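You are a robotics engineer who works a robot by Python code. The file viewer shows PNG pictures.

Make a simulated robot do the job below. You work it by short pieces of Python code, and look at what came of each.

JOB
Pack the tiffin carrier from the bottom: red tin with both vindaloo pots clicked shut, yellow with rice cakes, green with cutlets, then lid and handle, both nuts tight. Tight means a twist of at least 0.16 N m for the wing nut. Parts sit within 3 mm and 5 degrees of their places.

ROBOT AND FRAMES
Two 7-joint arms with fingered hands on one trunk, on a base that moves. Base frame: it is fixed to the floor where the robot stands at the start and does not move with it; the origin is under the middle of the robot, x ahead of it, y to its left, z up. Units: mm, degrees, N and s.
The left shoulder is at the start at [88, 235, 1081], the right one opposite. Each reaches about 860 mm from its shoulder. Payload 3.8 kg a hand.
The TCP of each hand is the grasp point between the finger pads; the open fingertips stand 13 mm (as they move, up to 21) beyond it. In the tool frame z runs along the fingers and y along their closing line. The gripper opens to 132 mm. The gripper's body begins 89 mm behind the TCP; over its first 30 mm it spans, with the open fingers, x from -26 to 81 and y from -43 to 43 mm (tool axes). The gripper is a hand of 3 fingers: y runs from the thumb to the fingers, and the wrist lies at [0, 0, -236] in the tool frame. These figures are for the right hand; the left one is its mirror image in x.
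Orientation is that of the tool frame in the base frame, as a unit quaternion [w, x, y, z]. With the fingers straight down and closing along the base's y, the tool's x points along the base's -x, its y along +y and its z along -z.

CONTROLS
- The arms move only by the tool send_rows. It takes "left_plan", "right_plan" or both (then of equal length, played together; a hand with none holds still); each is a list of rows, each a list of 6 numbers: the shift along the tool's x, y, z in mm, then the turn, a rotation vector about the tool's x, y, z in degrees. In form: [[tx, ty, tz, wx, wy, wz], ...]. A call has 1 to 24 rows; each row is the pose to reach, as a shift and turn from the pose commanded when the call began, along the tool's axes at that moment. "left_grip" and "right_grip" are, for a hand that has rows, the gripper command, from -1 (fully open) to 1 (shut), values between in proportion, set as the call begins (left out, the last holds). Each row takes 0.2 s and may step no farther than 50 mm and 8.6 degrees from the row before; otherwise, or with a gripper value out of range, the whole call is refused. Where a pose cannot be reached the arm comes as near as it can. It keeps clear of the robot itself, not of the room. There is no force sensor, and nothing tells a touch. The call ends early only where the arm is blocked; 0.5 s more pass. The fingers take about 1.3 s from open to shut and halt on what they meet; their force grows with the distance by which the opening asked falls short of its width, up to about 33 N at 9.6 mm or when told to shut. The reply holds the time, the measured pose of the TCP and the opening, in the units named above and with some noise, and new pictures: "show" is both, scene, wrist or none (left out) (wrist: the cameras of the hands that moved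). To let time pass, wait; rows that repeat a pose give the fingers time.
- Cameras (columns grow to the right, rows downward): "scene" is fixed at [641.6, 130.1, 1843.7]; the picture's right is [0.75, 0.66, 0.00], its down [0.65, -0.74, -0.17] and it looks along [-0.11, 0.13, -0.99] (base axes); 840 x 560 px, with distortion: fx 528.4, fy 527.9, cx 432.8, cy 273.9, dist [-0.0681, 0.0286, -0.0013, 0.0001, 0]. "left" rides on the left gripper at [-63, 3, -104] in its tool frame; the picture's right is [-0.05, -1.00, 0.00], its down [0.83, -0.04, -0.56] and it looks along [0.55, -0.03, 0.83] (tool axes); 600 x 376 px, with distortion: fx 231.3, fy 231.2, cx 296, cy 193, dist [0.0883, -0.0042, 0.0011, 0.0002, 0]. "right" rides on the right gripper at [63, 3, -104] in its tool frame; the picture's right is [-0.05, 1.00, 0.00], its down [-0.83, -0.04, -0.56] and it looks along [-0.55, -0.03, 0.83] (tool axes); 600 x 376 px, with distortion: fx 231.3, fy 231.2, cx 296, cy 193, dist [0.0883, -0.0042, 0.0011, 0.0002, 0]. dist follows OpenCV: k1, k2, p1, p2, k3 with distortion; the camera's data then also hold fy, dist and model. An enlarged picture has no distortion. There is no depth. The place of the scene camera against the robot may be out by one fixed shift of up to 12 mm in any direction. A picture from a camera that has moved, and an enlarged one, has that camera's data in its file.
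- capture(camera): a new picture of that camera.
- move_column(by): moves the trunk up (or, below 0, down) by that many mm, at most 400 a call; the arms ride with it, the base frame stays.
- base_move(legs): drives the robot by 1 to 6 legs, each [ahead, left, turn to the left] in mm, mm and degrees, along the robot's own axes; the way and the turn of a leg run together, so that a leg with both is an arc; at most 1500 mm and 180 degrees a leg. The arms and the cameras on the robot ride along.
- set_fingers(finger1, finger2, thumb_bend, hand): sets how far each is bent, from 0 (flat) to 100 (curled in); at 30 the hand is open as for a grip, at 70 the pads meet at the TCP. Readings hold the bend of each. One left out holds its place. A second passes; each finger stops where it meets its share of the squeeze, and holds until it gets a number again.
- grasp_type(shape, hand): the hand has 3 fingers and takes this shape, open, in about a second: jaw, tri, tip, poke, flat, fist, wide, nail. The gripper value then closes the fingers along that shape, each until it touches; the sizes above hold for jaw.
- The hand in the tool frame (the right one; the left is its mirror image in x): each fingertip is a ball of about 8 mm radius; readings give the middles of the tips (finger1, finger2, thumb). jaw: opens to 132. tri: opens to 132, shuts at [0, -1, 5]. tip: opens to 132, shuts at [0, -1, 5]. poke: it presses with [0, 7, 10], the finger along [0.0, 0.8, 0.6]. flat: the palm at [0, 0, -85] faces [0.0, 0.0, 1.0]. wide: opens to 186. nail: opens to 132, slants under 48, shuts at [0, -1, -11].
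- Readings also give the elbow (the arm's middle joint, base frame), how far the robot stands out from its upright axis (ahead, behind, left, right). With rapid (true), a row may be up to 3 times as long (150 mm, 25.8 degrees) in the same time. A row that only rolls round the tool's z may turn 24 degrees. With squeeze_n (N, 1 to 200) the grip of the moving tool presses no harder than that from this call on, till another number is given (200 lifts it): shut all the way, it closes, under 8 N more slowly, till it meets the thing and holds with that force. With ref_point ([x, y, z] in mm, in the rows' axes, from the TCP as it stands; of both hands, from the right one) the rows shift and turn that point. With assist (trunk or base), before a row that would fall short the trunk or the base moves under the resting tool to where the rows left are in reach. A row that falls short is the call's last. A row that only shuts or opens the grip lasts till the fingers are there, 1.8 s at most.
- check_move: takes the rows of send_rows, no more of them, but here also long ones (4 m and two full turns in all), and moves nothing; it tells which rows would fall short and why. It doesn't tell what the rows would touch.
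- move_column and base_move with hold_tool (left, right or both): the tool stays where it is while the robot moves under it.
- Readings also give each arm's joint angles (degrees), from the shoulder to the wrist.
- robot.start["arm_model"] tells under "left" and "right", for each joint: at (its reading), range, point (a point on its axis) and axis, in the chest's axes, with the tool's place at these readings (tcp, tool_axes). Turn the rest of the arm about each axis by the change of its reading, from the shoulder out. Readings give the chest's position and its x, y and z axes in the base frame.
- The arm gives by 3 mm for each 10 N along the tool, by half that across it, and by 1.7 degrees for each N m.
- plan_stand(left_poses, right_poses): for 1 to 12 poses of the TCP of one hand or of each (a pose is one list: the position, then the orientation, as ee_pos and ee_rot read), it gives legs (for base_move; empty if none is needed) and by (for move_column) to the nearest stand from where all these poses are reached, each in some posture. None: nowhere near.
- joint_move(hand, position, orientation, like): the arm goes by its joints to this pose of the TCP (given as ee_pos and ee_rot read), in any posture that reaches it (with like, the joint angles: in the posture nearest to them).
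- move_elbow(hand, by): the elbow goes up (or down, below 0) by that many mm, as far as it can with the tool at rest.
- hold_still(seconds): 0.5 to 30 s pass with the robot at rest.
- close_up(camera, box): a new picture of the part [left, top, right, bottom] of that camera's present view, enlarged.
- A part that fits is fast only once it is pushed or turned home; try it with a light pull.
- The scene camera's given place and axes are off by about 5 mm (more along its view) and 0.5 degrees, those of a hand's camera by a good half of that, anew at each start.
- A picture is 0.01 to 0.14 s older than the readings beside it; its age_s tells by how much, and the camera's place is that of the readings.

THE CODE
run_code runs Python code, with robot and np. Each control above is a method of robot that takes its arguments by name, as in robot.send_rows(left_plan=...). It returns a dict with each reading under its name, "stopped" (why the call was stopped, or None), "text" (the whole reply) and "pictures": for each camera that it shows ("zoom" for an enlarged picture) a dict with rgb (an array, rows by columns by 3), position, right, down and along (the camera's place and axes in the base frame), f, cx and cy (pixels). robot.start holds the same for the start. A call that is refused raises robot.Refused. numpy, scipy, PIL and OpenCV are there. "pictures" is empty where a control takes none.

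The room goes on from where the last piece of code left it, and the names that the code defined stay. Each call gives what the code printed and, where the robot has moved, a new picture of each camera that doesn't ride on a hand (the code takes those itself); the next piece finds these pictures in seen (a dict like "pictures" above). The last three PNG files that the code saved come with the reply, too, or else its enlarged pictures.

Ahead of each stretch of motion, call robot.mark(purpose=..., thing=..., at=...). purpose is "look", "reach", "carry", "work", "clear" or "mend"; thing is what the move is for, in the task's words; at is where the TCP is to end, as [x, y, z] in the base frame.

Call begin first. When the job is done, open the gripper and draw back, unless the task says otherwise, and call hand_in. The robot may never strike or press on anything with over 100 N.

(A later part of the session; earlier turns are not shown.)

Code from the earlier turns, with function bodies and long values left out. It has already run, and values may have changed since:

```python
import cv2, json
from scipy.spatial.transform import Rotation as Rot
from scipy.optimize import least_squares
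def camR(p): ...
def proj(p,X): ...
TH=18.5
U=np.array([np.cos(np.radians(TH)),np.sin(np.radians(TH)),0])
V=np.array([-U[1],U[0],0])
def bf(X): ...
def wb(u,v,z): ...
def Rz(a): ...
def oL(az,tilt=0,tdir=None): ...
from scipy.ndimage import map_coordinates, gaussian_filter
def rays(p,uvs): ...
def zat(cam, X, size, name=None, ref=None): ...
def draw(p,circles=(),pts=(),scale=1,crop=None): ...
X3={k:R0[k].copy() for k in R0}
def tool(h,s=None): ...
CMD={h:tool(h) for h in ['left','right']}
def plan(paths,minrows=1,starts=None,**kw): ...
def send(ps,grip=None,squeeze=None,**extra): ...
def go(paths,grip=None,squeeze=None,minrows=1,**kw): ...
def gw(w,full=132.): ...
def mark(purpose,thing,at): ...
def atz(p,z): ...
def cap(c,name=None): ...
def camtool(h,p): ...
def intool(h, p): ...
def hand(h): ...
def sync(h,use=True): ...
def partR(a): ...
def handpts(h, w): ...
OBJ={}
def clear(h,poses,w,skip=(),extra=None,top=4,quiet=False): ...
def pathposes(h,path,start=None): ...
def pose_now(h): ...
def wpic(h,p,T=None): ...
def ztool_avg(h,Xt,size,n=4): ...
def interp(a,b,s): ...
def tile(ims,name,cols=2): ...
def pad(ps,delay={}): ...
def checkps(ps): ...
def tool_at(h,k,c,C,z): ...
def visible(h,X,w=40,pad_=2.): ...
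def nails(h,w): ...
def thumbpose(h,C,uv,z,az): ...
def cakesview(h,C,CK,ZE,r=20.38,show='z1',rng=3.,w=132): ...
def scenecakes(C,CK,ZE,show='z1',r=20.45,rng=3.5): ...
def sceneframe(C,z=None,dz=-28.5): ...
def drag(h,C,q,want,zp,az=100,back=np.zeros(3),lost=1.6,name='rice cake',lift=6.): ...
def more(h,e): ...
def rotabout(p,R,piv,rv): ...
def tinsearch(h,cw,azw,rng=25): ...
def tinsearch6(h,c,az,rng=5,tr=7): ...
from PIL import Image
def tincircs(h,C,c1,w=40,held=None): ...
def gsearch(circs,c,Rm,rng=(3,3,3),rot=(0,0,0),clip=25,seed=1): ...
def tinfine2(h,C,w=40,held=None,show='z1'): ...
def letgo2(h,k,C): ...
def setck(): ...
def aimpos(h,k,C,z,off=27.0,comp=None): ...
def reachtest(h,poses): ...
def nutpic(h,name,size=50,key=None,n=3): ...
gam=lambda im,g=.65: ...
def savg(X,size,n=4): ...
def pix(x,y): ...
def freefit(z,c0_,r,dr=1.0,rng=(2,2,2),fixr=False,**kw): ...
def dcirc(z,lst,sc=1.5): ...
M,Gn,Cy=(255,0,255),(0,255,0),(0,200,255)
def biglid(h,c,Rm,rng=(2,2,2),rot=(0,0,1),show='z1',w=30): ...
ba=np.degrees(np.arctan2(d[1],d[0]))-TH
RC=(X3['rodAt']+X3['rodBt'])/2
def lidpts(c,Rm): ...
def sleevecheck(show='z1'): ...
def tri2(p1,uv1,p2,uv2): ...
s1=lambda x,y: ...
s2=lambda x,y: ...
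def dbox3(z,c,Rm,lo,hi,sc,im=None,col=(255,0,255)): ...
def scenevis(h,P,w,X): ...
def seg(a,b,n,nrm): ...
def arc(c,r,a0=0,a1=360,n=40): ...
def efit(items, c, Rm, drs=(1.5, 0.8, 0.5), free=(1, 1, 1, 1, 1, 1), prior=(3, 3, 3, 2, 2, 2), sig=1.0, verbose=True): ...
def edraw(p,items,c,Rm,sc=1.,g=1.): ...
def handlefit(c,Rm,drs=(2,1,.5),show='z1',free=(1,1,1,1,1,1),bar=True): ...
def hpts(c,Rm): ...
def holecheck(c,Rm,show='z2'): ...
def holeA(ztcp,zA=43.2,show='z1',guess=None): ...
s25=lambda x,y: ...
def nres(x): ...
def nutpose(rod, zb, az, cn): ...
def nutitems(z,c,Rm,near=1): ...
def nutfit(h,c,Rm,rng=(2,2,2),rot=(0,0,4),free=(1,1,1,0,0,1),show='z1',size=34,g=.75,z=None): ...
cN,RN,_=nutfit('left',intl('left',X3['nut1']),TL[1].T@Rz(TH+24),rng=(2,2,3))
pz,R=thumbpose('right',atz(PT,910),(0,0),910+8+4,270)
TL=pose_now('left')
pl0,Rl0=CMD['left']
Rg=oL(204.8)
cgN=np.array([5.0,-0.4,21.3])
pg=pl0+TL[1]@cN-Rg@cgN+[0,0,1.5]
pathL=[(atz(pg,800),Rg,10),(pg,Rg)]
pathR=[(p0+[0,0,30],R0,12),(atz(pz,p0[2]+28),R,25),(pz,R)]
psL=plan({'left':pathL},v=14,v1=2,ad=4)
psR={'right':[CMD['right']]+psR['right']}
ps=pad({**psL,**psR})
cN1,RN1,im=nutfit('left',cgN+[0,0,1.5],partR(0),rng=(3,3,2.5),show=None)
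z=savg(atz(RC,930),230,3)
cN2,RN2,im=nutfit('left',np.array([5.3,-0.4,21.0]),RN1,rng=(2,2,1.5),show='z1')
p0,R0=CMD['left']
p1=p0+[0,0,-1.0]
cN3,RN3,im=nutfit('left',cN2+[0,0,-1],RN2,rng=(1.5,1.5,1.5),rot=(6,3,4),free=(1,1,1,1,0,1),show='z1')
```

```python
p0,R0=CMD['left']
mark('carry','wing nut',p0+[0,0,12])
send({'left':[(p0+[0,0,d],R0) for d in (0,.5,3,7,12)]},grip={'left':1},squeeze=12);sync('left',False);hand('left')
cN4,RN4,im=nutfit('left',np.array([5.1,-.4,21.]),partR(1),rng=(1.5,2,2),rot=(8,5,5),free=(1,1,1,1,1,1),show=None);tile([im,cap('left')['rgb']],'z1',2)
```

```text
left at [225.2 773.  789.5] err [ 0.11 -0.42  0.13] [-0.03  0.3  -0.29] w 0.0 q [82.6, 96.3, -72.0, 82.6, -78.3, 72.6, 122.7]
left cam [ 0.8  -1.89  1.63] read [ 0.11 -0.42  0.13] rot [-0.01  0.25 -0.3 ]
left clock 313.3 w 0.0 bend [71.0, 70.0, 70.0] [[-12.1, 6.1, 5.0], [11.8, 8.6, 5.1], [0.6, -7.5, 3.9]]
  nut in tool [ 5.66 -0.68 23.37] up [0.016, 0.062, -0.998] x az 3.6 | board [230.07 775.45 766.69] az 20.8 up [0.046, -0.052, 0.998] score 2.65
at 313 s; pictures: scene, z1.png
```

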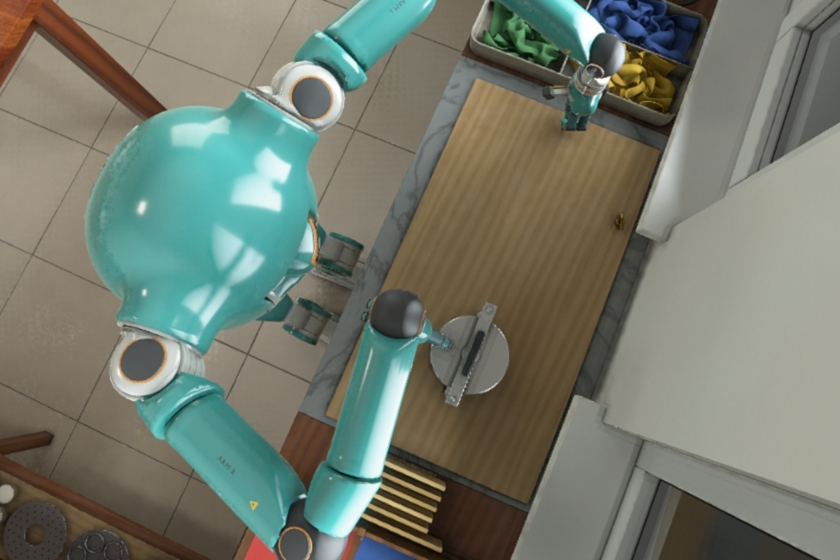

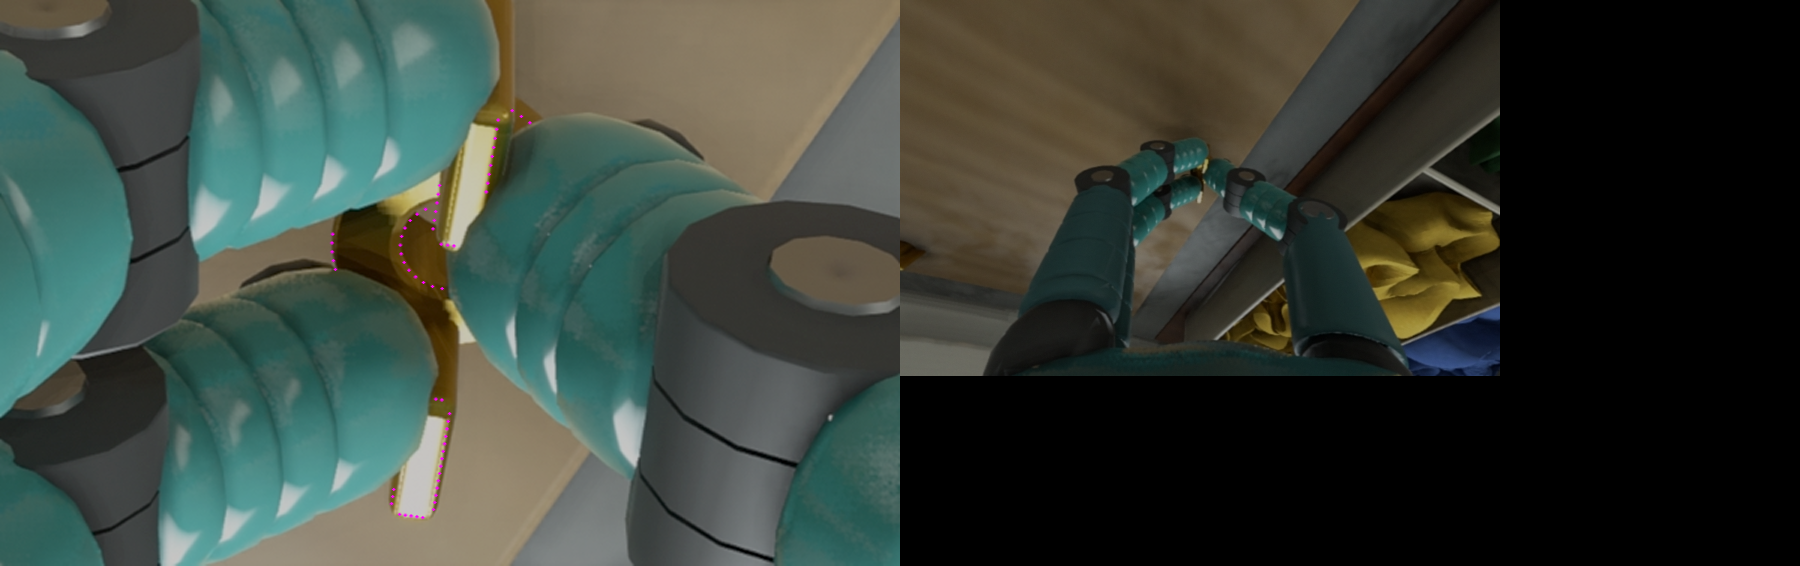

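```python
zN=ztool_avg('left',cN4+RN4@[0,0,10],48,4)
def nutdraw(z,c,Rm,sc=2.4,g=.7):
    im=cv2.resize(gam(z['rgb'],g),None,fx=sc,fy=sc,interpolation=cv2.INTER_CUBIC)
    for s in (1,-1): dbox3(z,c,Rm,(s*5.8,-1.45,2.2),(s*15.7,1.45,17.9),sc,im)
    A=np.radians(np.arange(0,360,8))
    for r,zz in ((8,0),(8,8.1),(3.3,7.5)):
        for q in (proj(z,c+np.c_[r*np.cos(A),r*np.sin(A),0*A+zz]@Rm.T)+.5)*sc-.5: cv2.circle(im,(int(q[0]*16),int(q[1]*16)),18,(0,255,0),-1,cv2.LINE_AA,4)
    return im
Image.fromarray(nutdraw(zN,cN4,RN4)).save('z1.png')
```

```text
at 313 s; pictures: z1.png
```

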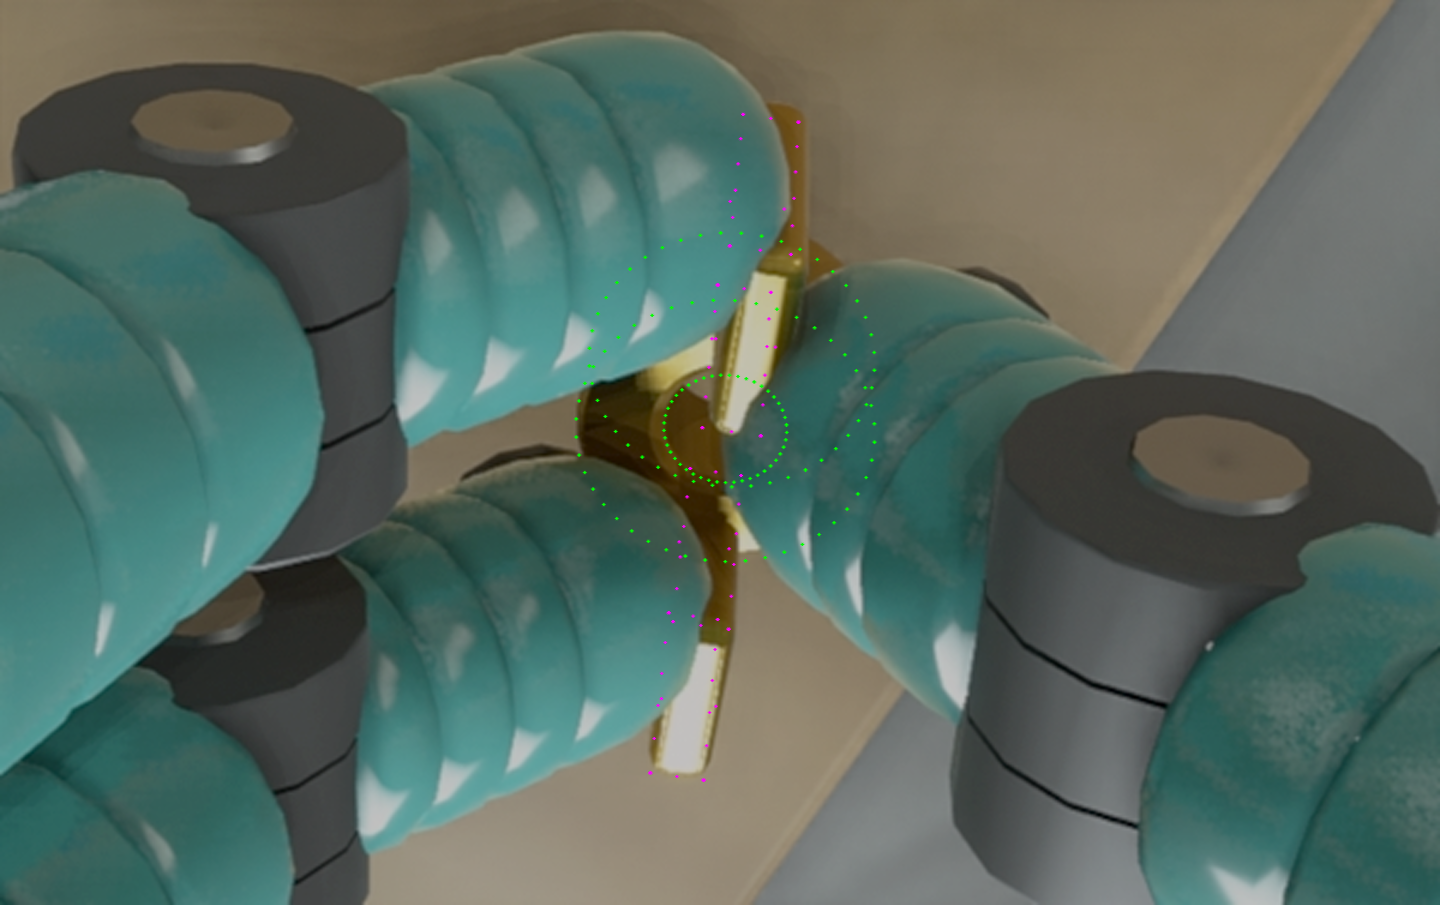

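```python
s24=lambda x,y:np.array([(x+.5)/2.4-.5,(y+.5)/2.4-.5])
def nutmanual(z,c,Rm,pts,rings,s=s24):
    mk=lambda x:(c+x[:3],Rm@Rot.from_rotvec(np.radians(x[3:])).as_matrix());o_=np.array(z['position'])
    def f(x):
        cc,RR=mk(x);out=[]
        for P,q,w in pts: out+=list((proj(z,cc+RR@np.array(P,float))[0]-s(*q))*np.array(w))
        for r,zz,q in rings:
            D=RR.T@(rays(z,s(*q)[None])@camR(z).T)[0];ol=RR.T@(o_-cc)-[0,0,zz];X=ol-D*ol[2]/D[2];out.append((np.hypot(*X[:2])-r)*7)
        return np.r_[out,x*.05]
    r=least_squares(f,np.zeros(6));cc,RR=mk(r.x);print('res',r.fun[:-6].round(1),'\n c',cc,'up',RR[:,2].round(3),'az',np.degrees(np.arctan2(RR[1,0],RR[0,0])).round(1));return cc,RR
print(RN4)
cN5,RN5=nutmanual(zN,cN4,RN4,[((-15.6,1.4,2.6),(804,106),(1,1)),((-15.6,1.4,17.5),(808,260),(1,.5)),((-5.8,0,17.6),(729,434),(1,1)),((5.8,0,17.6),(706,638),(.5,.5)),((15.6,-1.3,17.6),(650,767),(1,1)),((15.6,1.3,17.6),(707,774),(1,1))],
   [(7.95,7.9,(579,425)),(4.1,8.2,(652,425)),(4.1,8.2,(712,368)),(7.95,7.9,(752,551)),(7.95,.3,(828,256))])
Image.fromarray(nutdraw(zN,cN5,RN5)).save('z1.png')
```

```text
[[ 1.    0.06  0.02]
 [ 0.06 -1.    0.06]
 [ 0.02 -0.06 -1.  ]]
res [ 0.6  2.7 -2.7 -0.2  4.1  0.4 -0.3 -2.4  1.6  1.  -1.8  0.9 -1.2 -1.1 -2.2  0.4 -1.6] 
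 c [ 2.89 -0.52 19.81] up [ 0.07  0.05 -1.  ] az 4.2
at 313 s; pictures: z1.png
```

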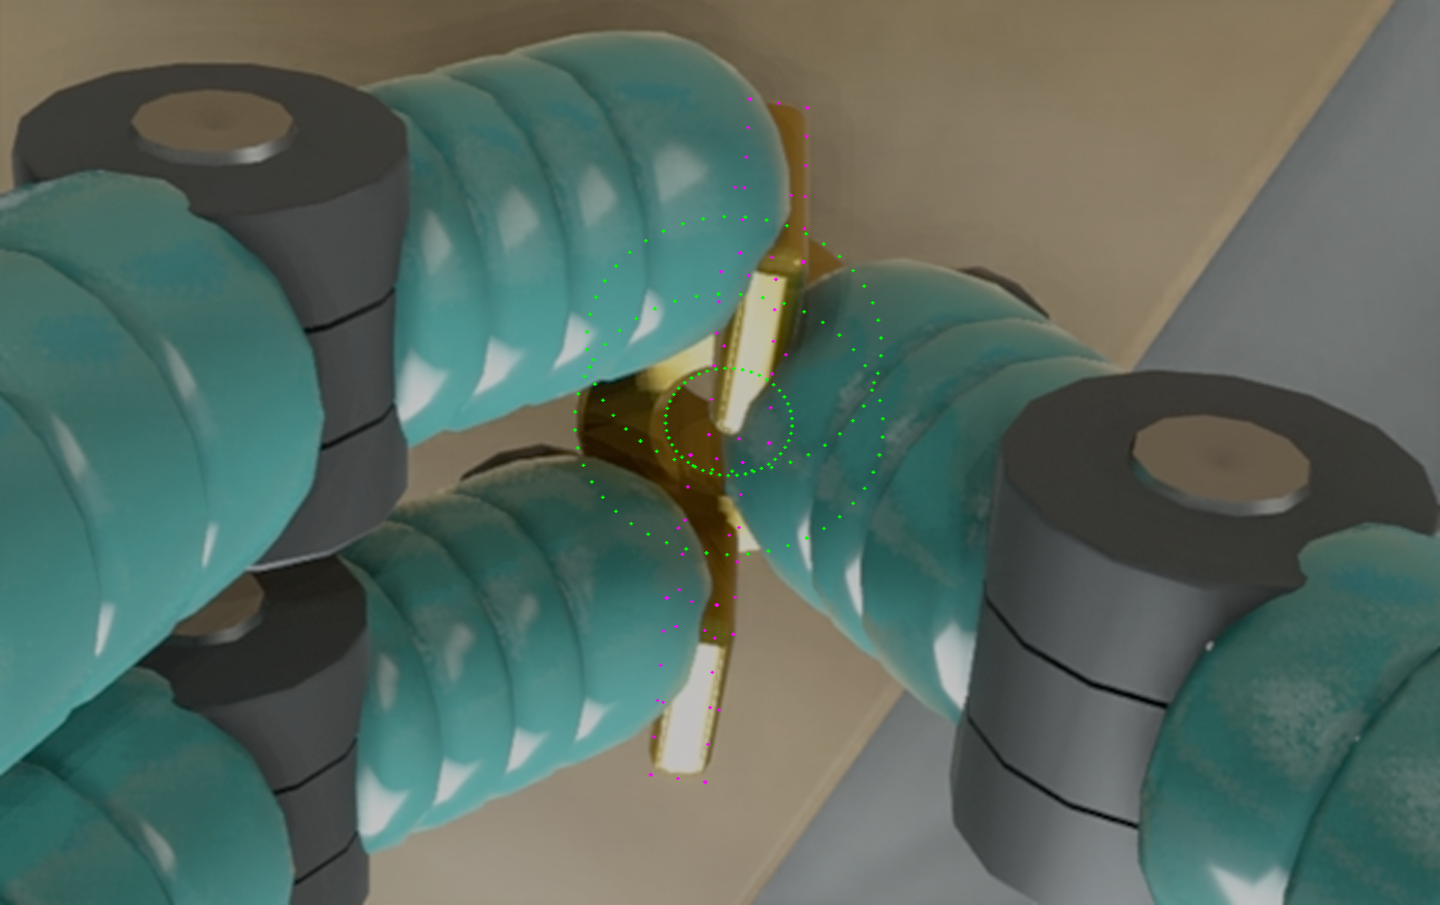

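```python
T=pose_now('left');cN6=np.array([3.8,-.55,21.4]);RN6=Rot.from_rotvec(np.radians([0,-.6,0])).as_matrix()@RN5;print(RN6[:,2])
cw=T[0]+T[1]@cN6;zs=savg(cw+[0,0,10],45,4)
im=nutdraw(zs,cw,T[1]@RN6,4);q=(proj(zs,cw+[0,0,10])[0]*4).astype(int);im=im[max(0,q[1]-330):q[1]+330,max(0,q[0]-330):q[0]+330]
pr=wpic('right',cap('right'));zr=wpic('right',zat('right',atz(X3['rodBt'],945),90,ref=pr))
tile([im,draw(zr,[(X3['rodBt'],3)]),draw(pr,pts=[X3['rodBt'],cw])],'z1',3)
```

```text
[ 0.08  0.05 -1.  ]
at 313 s; pictures: z1.png
```

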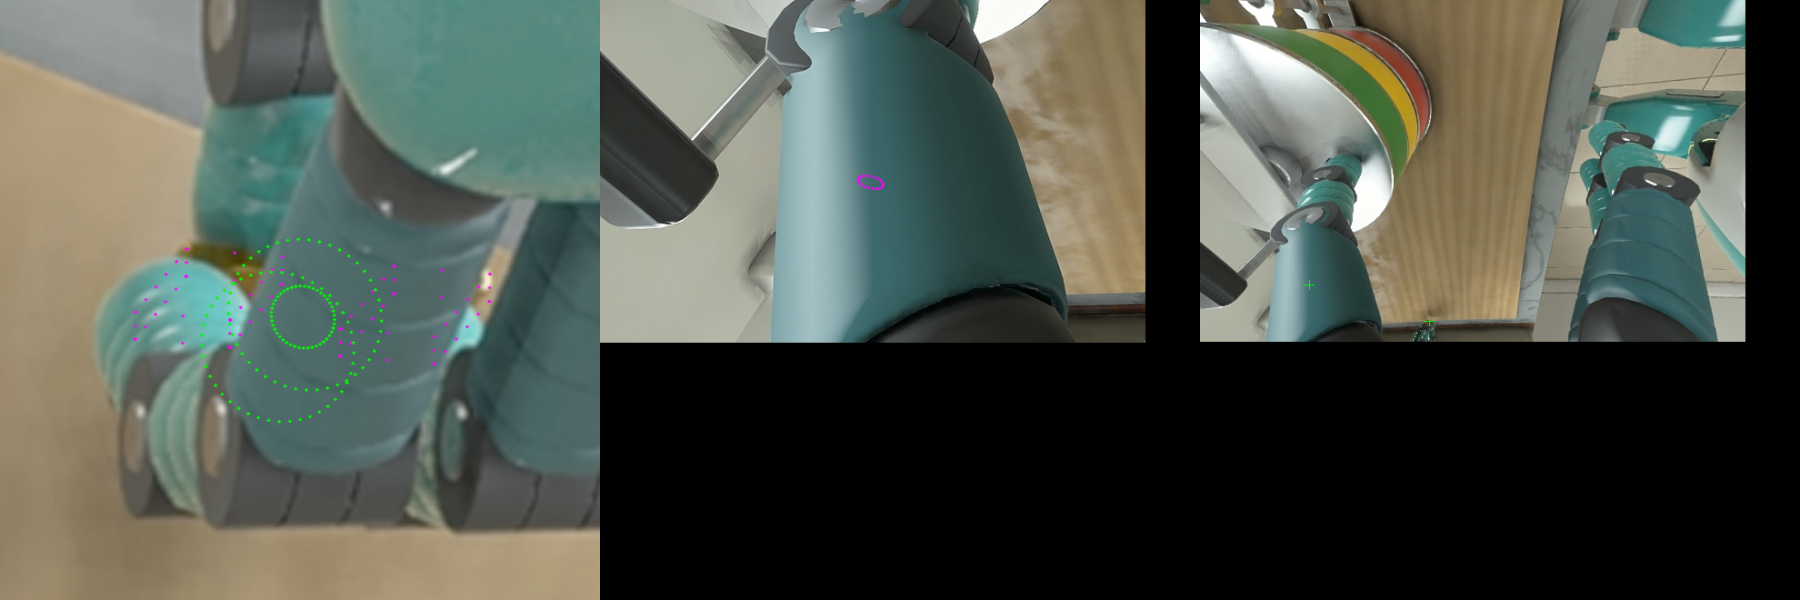

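```python
OBJ.pop('nut1',None)
def nuttool(c,Rm,X,az):
    # tool pose with the nut's base at X, the nut upright and the camera at board azimuth az
    R0=oL(az);a=R0@Rm[:,2];ax=np.cross(a,[0,0,1.]);s=np.linalg.norm(ax);R=Rot.from_rotvec(ax/max(s,1e-9)*np.arcsin(s)).as_matrix()@R0
    return np.array(X)-R@c,R
def nutpts(c,Rm): 
    P=np.array([[6*np.cos(a),6*np.sin(a),2,2] for a in np.arange(0,6.28,.6)]+[[s*14,0,4,2] for s in (1,-1)]);return np.c_[c+P[:,:3]@Rm.T,P[:,3]]
for zb in (940.8,936,932,926.5):
    print(zb,[int(round(dict(clear('left',[nuttool(cN6,RN6,atz(X3['rodBt'],zb),az)],0,quiet=True))['bar'])) for az in range(200,-91,-15)])
ph,Rh=nuttool(cN6,RN6,atz(X3['rodBt'],963),145);p0,R0=CMD['left']
path=[(p0+[0,0,40]-10*V,R0,25),(wb(215,480,960),interp((p0,R0),(ph,Rh),.8)[1],70),(ph+[0,0,10]+25*V,Rh,20),(ph,Rh)]
o_=clear('left',pathposes('left',path),0,extra=nutpts(cN6,RN6),skip=('board',));assert o_[0][1]>8
ps=plan({'left':path},v=34)
def gapLR(pl,wl,wr=132):
    A=handpts('left',wl);B=handpts('right',wr);Xb=CMD['right'][0]+B[:,:3]@CMD['right'][1].T
    return [int((np.linalg.norm((p+A[:,:3]@R.T)[:,None]-Xb[None],axis=2)-A[:,3][:,None]-B[:,3][None]).min()) for p,R in pl]
print(gapLR(ps['left'],0));print(gapLR([nuttool(cN6,RN6,atz(X3['rodBt'],930),az) for az in range(200,-91,-15)],10));print(checkps(ps))
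```

```text
940.8 [-1, 4, 3, 4, 9, 15, 22, 26, 29, 32, 24, 15, 6, -1, -3, -2, 5, 14, 22, 18]
936 [-3, 2, 1, 3, 8, 15, 22, 27, 30, 32, 24, 15, 5, -4, -6, -5, 4, 14, 23, 20]
932 [-5, 0, -1, 1, 7, 15, 22, 27, 31, 32, 24, 15, 5, -5, -7, -5, 4, 14, 23, 21]
926.5 [-8, -2, -3, -1, 7, 15, 22, 29, 33, 33, 24, 15, 5, -6, -11, -7, 4, 14, 23, 24]
  clear left [('bar', 15.4), ('bin', 22.2), ('rodBt', 22.4), ('post1', 26.4)]
[458, 450, 436, 414, 386, 359, 333, 306, 275, 246, 218, 188, 158, 130, 102, 82, 65, 54, 49]
[9, 17, 32, 36, 37, 40, 46, 55, 64, 70, 70, 67, 65, 54, 42, 32, 26, 28, 31, 25]
19 rows; every row is in reach
True
at 313 s; pictures: scene
```

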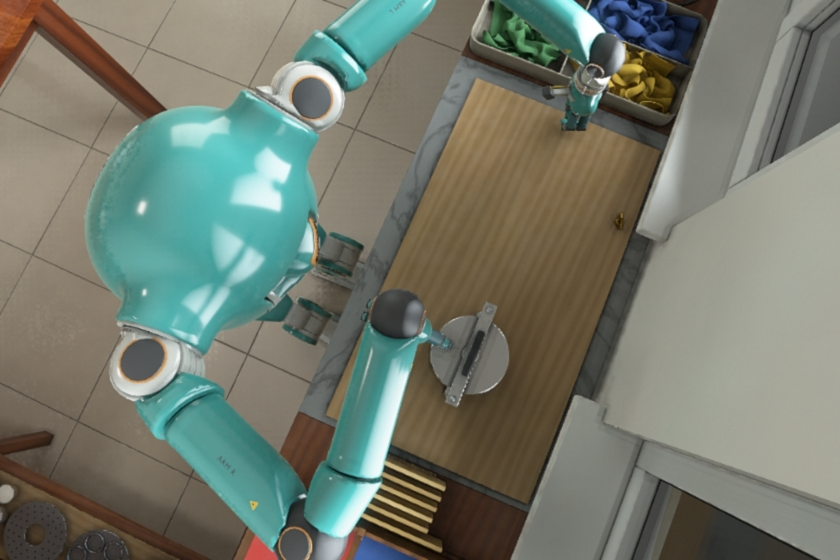

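```python
def pose_avg(h,n=14):
    P=[camtool(h,cap(h)) for i in range(n)];ps_=np.array([p for p,R in P]);R=Rot.from_matrix([R for p,R in P]).mean().as_matrix()
    e=ps_.mean(0)-CMD[h][0];print('  avg err',np.array([e@U,e@V,e[2]]),'sd',ps_.std(0).round(2),'rot',np.degrees(Rot.from_matrix(R@CMD[h][1].T).as_rotvec()).round(3),'sd',np.degrees(np.array([Rot.from_matrix(q@R.T).as_rotvec() for p,q in P]).std(0)).round(3));return ps_.mean(0),R
ph,Rh=nuttool(cN6,RN6,atz(X3['rodBt'],963),150);ph=ph+Rh@[0,11,0]
path=[(p0+[0,0,40]-10*V,R0,25),(wb(205,480,960),interp((p0,R0),(ph,Rh),.8)[1],70),(ph+[0,0,10]+25*V,Rh,20),(ph,Rh)]
o_=clear('left',pathposes('left',path),0,extra=nutpts(cN6,RN6),skip=('board',));assert o_[0][1]>5
ps=plan({'left':path},v=32);assert checkps(ps)
mark('carry','wing nut',ph);send(ps);hand('left');TA=pose_avg('left')
zN2=ztool_avg('left',cN4+RN4@[0,0,10],48,4)
rB=TA[1].T@(X3['rodBt']-TA[0]);zr=ztool_avg('left',rB,40,3)
tile([nutdraw(zN2,cN6,RN6,1.5),dcirc(zr,[(rB,TA[1].T,1.8,Gn),(rB-TA[1].T@[0,0,1.2],TA[1].T,3.05,M)]),cap('left')['rgb']],'z1',2)
```

```text
clear left [('bar', 10.3), ('post1', 21.9), ('bin', 22.2), ('rodBt', 22.8)]
20 rows; every row is in reach
left at [201.1 296.6 986.1] err [ 1.01 -0.66  1.56] [ 0.12 -0.03  0.13] w 0.0 q [120.0, 53.8, -64.1, 102.1, -78.0, 96.6, 139.4]
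left clock 317.8 w 0.0 bend [71.0, 70.0, 71.0] [[-12.1, 6.1, 5.0], [11.7, 8.4, 5.6], [0.6, -7.5, 3.9]]
  avg err [ 1.44 -1.16  1.63] sd [0. 0. 0.] rot [-0.13 -0.07  0.01] sd [0. 0. 0.]
at 318 s; pictures: scene, z1.png
```

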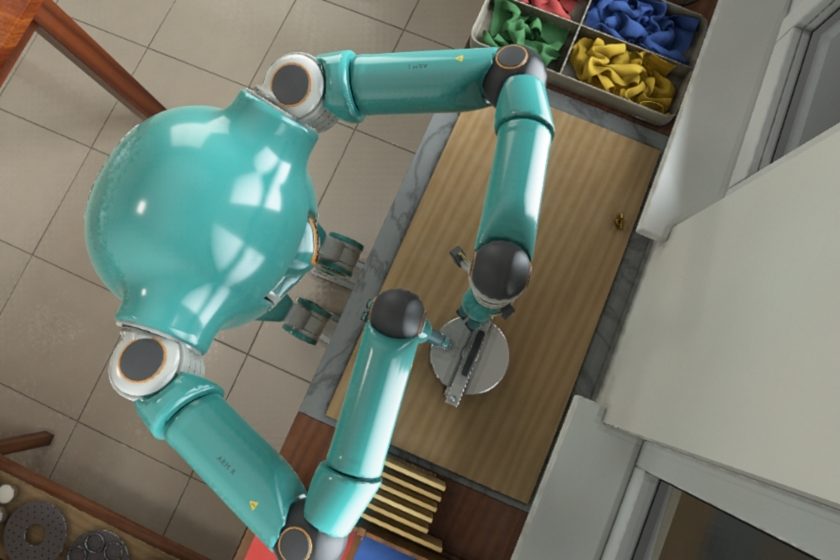

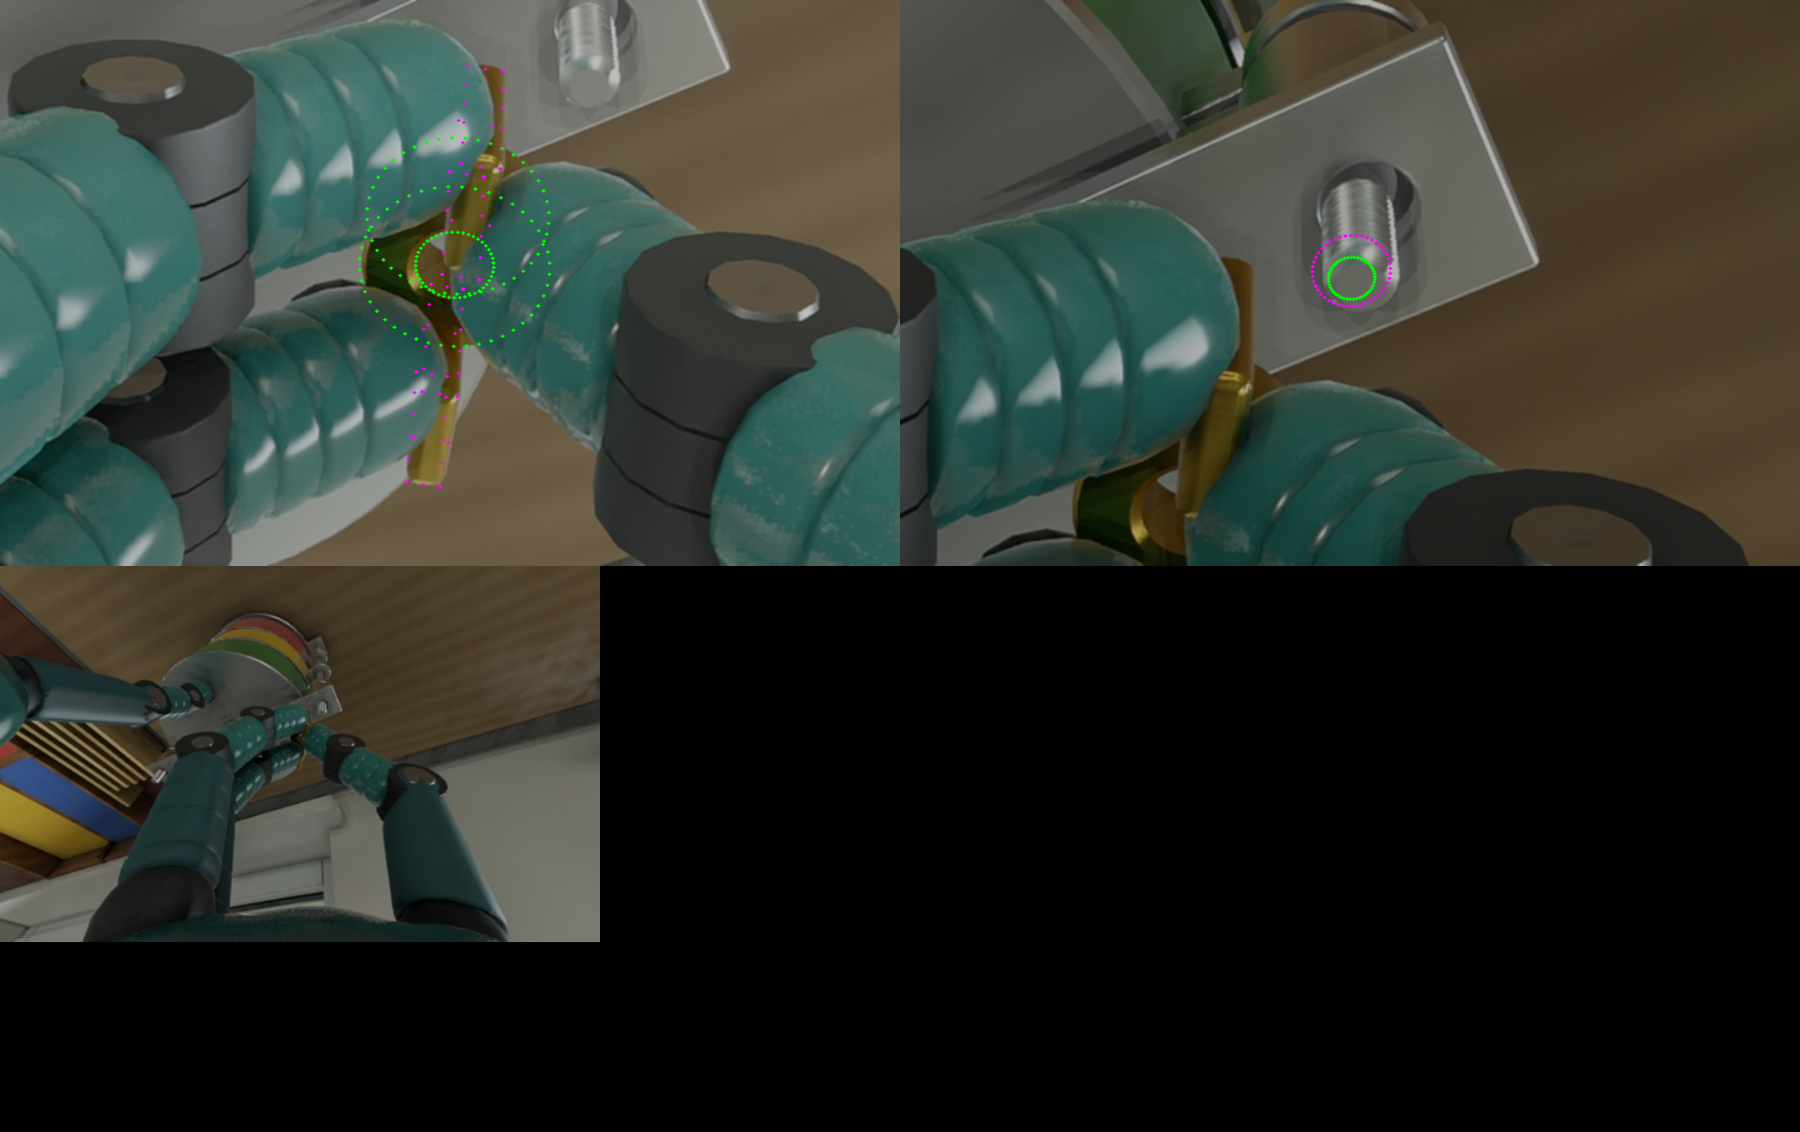

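```python
def notteal(z,X,grow=4):
    im=gaussian_filter(z['rgb'].astype(float),(1,1,0));bad=gaussian_filter(((im[...,1]>im[...,0]+16)&(im[...,2]>im[...,0]+12))*1.,grow)>.05;uv=proj(z,X)
    return map_coordinates(bad*1.,[uv[:,1],uv[:,0]],order=0,cval=1)<.5
def visitems(h,curves,c,Rm,w,size=45,chunk=16,margin=2):
    pt=intool(h,cap(h));out=[]
    for P,N,pol in curves:
        X=c+P@Rm.T;uv=proj(pt,X);ok=visible(h,X,w,margin)&(uv[:,0]>6)&(uv[:,0]<594)&(uv[:,1]>6)&(uv[:,1]<370)
        for a in range(0,len(P),chunk):
            i=np.arange(a,min(a+chunk,len(P)));i=i[ok[i]]
            if len(i)<4: continue
            z=intool(h,zat(h,X[i].mean(0),size,ref=pt));i=i[notteal(z,X[i])]
            if len(i)>=4: out.append((z,P[i],N[i],pol))
    return out
def lidcurves():
    P,N=arc((0,0,0),68,0,360,192);k=abs(P[:,0])>16;return [(P[k&(P[:,0]<0)],N[k&(P[:,0]<0)],0),(P[k&(P[:,0]>0)],N[k&(P[:,0]>0)],0)]
def lidloc(h,T,w=4,show='z1',c0_=None,drs=(2.,1.,.5)):
    Rw=T[1].T@Rz(TH+ba-90);c=T[1].T@(atz(RC,909.7)+.45*U-.5*V-T[0]) if c0_ is None else c0_
    it=visitems(h,lidcurves(),c,Rw,w);c1,_=efit(it,c,Rw,drs,free=(1,1,1,0,0,0),prior=(3,3,1.,1,1,1));d=T[1]@(c1-c);print('  lid shift',np.array([d@U,d@V,d[2]]))
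    if show: tile([edraw(q[0],it,c1,Rw,.75) for q in it],show,4)
    return c1,Rw
Ra=Rot.from_matrix([TA[1],tool('left')[1]]).mean().as_matrix();TA=((TA[0]+tool('left')[0])/2,Ra)
cLid,Rw=lidloc('left',TA)
rB=Ra.T@(X3['rodBt']-TA[0]);circs=[(zr,(0,0,0),1.8,dict(n=40)),(zr,(0,0,-1.2),3.05,dict(n=40))]
q=np.array([(1358-900+.5)/1.5-.5,(283+.5)/1.5-.5]);D=(rays(zr,q[None])@camR(zr).T)[0];o_=np.array(zr['position']);up=Rw[:,2]
rB1=o_+D*(((cLid+31.1*up)-o_)@up)/(D@up);print('rod in tool',rB1,'vs',rB,'rel lid',Rw.T@(rB1-cLid))
Image.fromarray(dcirc(zr,[(rB1,Rw,1.8,Gn),(rB1-1.2*up,Rw,3.05,M),(rB1-14.3*up,Rw,3.05,Cy)],2)).save('z2.png')
```

```text
efit [(16, 16, -0.0), (4, 4, -0.05), (16, 16, -0.01), (11, 7, 0.09), (5, 5, -0.14), (13, 13, 0.01), (5, 5, 0.08), (3, 3, -0.09)]
  lid shift [-0.16  0.47  0.85]
rod in tool [ -0.04 -13.52  44.04] vs [  0.34 -13.05  44.95] rel lid [-0.43 82.79 31.1 ]
at 318 s; pictures: z1.png, z2.png
```

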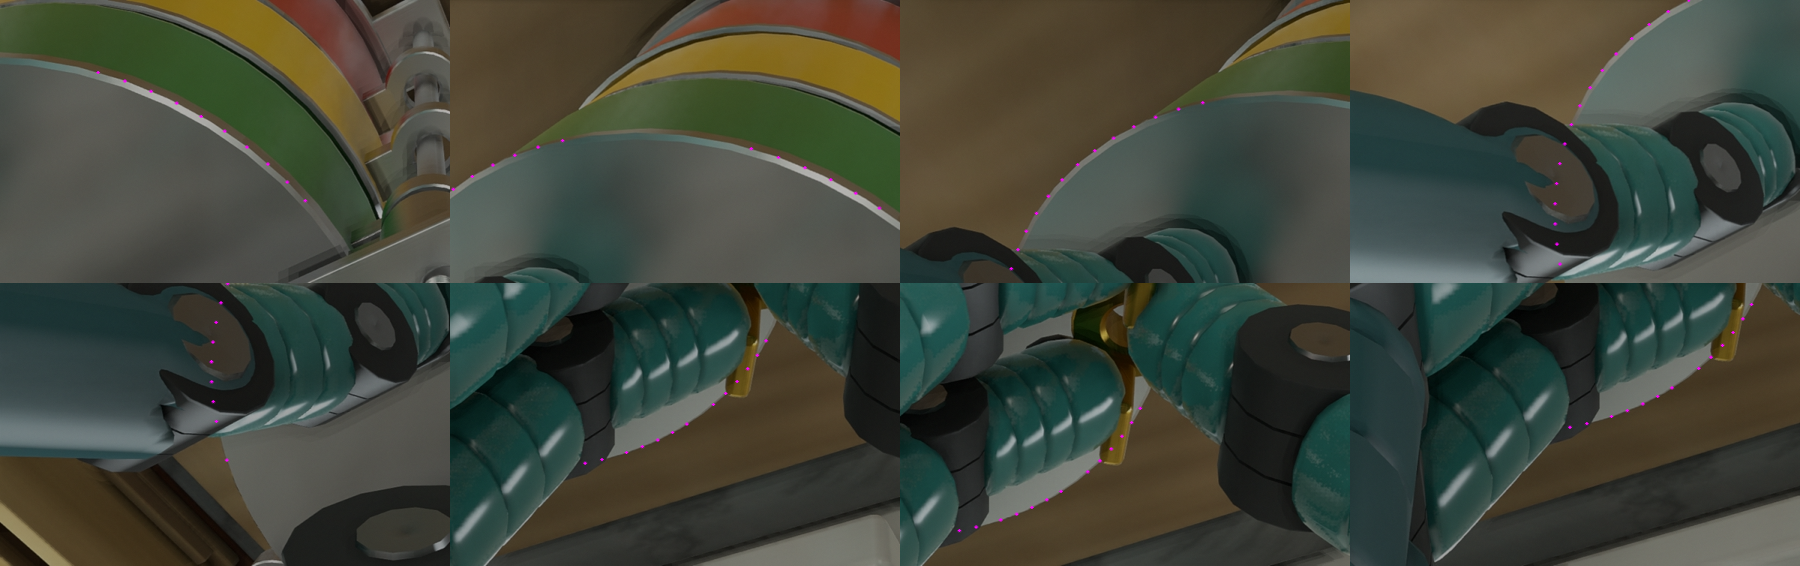

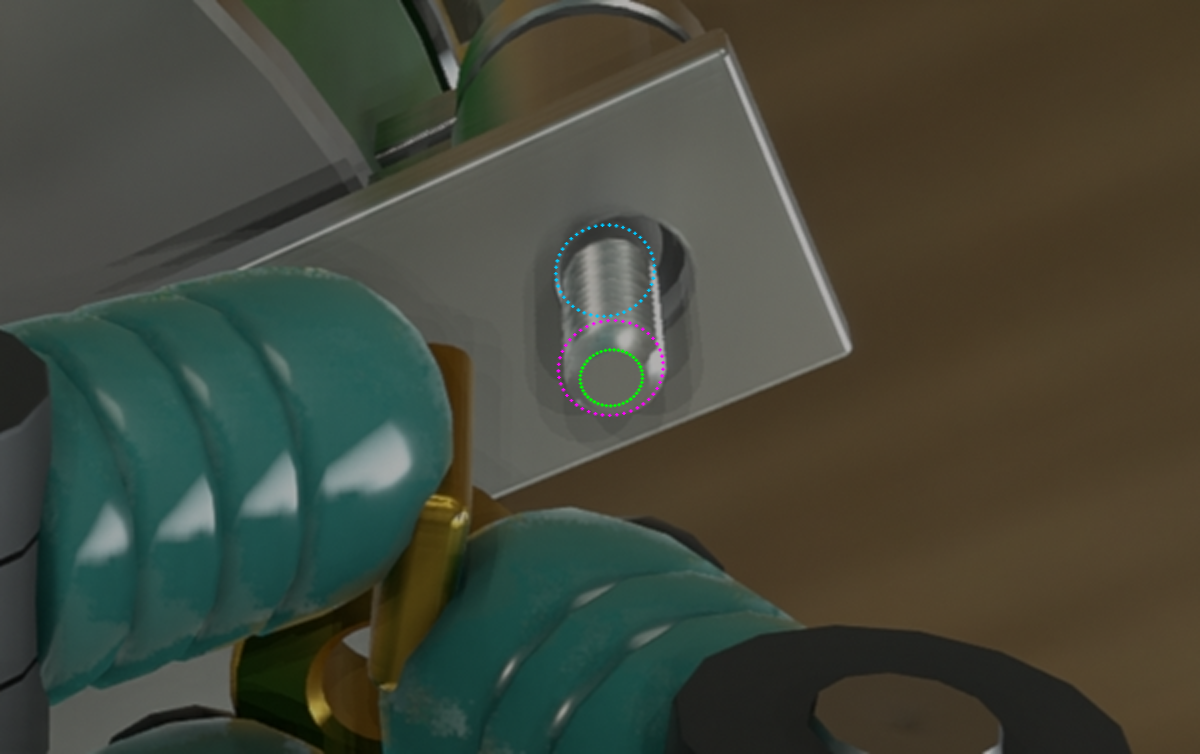

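```python
relB=Rw.T@(rB1-cLid);p0,R0=CMD['left'];d=Ra@(rB1-cN6)+[0,0,3.0];print(d)
p1=p0+d;go({'left':[(p0+d*[.9,.9,.5],R0,5),(p1,R0)]},v=10,v1=2,ad=3)
def Tnow(h):
    a=camtool(h,cap(h));b=tool(h);return (a[0]+b[0])/2,Rot.from_matrix([a[1],b[1]]).mean().as_matrix()
def nutrel(rel,c,show='z1',w=4):
    T=Tnow('left');cl_,Rw=lidloc('left',T,w=w,show=show,drs=(1.6,.9,.5));rod=cl_+Rw@rel;d=T[1]@(c-rod);print('  nut-rod (board)',np.array([d@U,d@V,d[2]]),'TCP',bf(T[0]));return d,rod
d,rod=nutrel(relB,cN6)
zN2=ztool_avg('left',cN4+RN4@[0,0,10],48,3);im=nutdraw(zN2,cN6,RN6,2.2);Image.fromarray(im).save('z2.png')
```

```text
[  0.48  12.   -20.48]
left at [206.3 309.2 964.9] err [1.43 0.94 0.83] [ 0.01 -0.02  0.01] w 0.0 q [117.2, 55.5, -64.7, 103.9, -79.9, 94.8, 138.2]
  efit [(16, 16, 0.01), (8, 8, -0.05), (16, 16, -0.01), (7, 4, 0.01), (4, 4, 0.02), (16, 16, -0.02), (5, 5, 0.06), (0, 0, None)]
  lid shift [0.42 0.53 0.86]
  nut-rod (board) [-0.26  0.56  1.52] TCP [206.04 308.31 964.19]
at 319 s; pictures: scene, z1.png, z2.png
```

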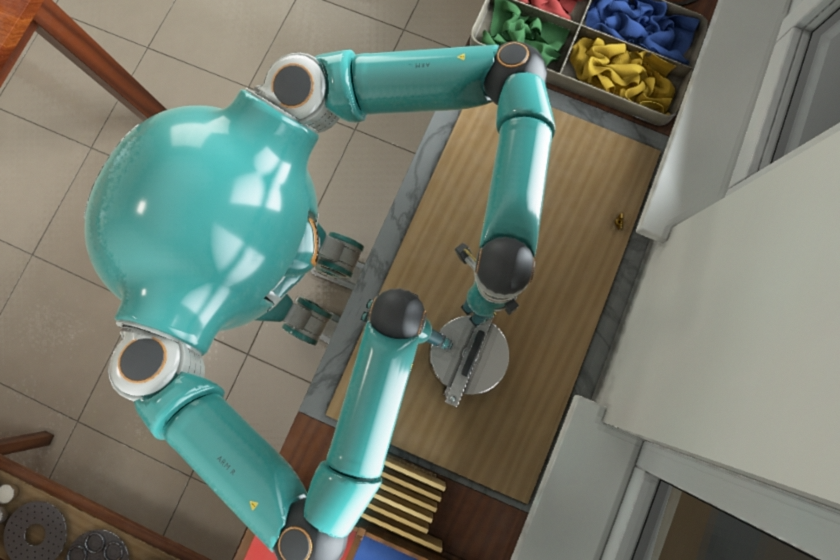

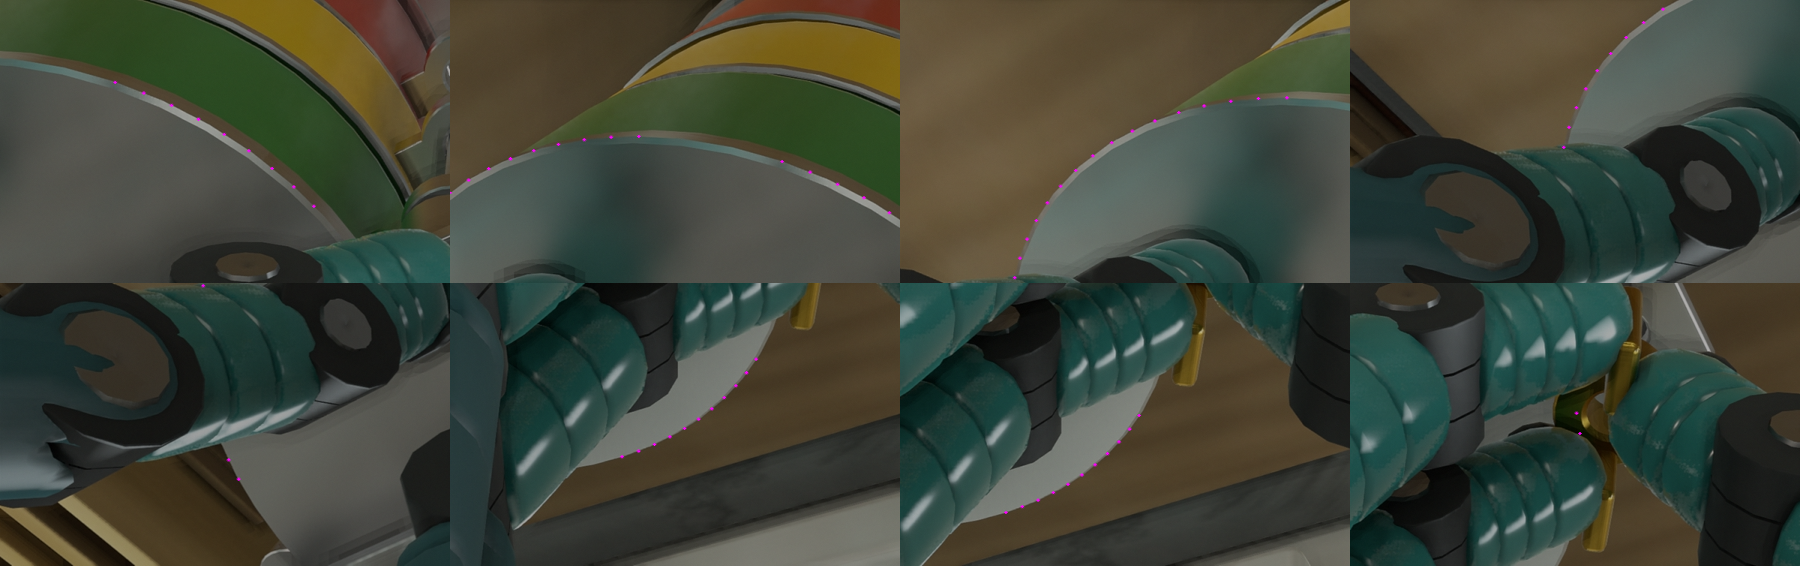

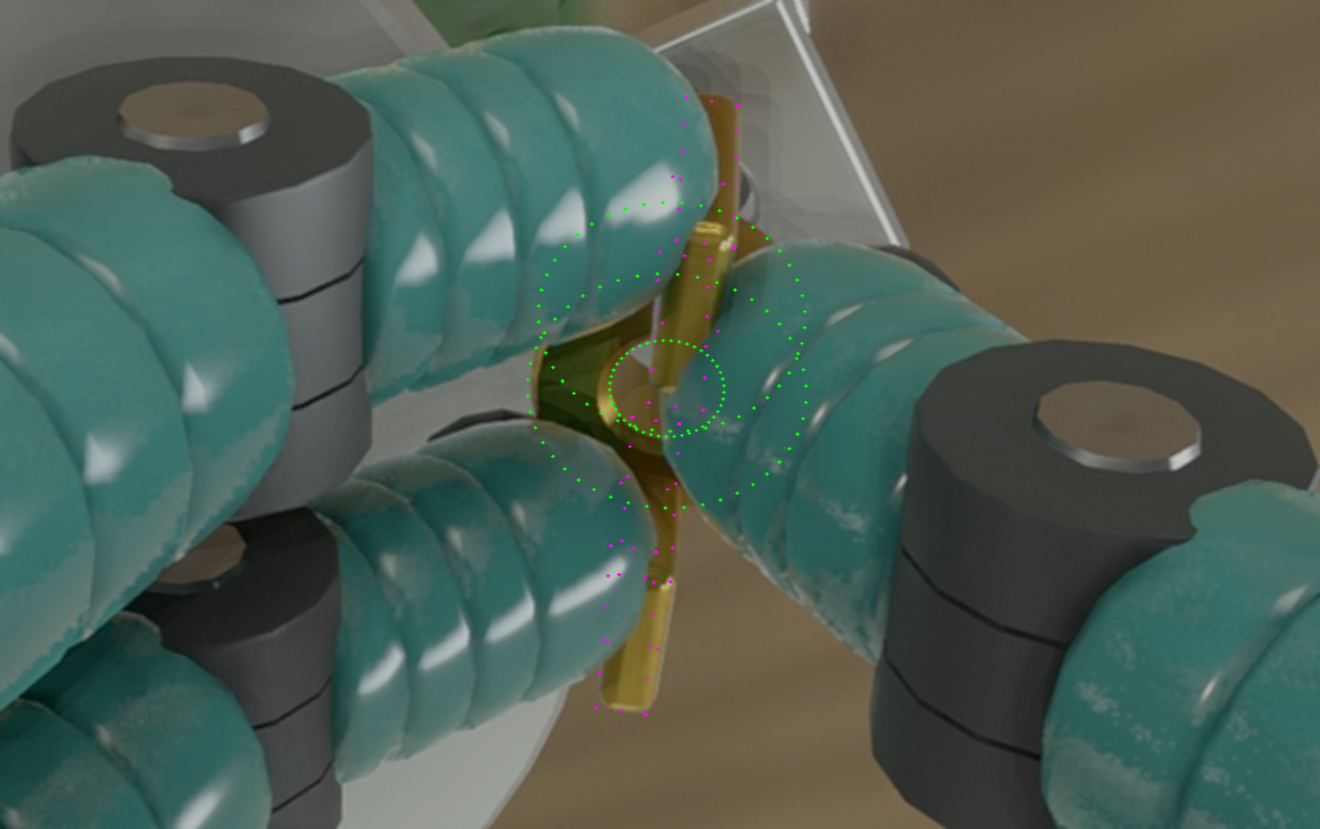

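```python
zRef=zN2
p0,R0=CMD['left'];dd=0.2*U-0.4*V
send({'left':[(p0+dd+[0,0,-zz],R0) for zz in (1.5,3.2,4.8)]});hand('left')
d,rod=nutrel(relB,cN6,show=None)
zN3=ztool_avg('left',cN4+RN4@[0,0,10],48,3)
def pair(a,b,name='z1'):
    f=lambda z:cv2.resize(gam(z['rgb'],.7)[:,190:420],None,fx=3,fy=3,interpolation=cv2.INTER_CUBIC);A,B=f(a),f(b)
    ga,gb=[cv2.cvtColor(x,cv2.COLOR_RGB2GRAY) for x in (A,B)];tile([B,np.dstack([ga,gb,gb])],name,2)
pair(zRef,zN3)
```

```text
left at [205.5 308.6 959.1] err [ 0.51  0.45 -0.17] [ 0.11 -0.14  0.13] w 0.0 q [116.8, 55.5, -64.9, 104.3, -80.3, 94.3, 138.6]
left clock 320.0 w 0.0 bend [70.0, 70.0, 71.0] [[-11.7, 7.0, 5.1], [11.7, 8.4, 5.6], [0.6, -7.5, 3.9]]
  efit [(14, 14, -0.01), (5, 5, -0.01), (16, 16, 0.0), (6, 3, -0.19), (5, 5, -0.02), (16, 16, -0.03), (10, 10, 0.05), (5, 5, -0.0)]
  lid shift [-0.8   1.22  0.13]
  nut-rod (board) [-0.7   0.05 -2.72] TCP [204.34 308.47 959.2 ]
at 320 s; pictures: scene, z1.png
```

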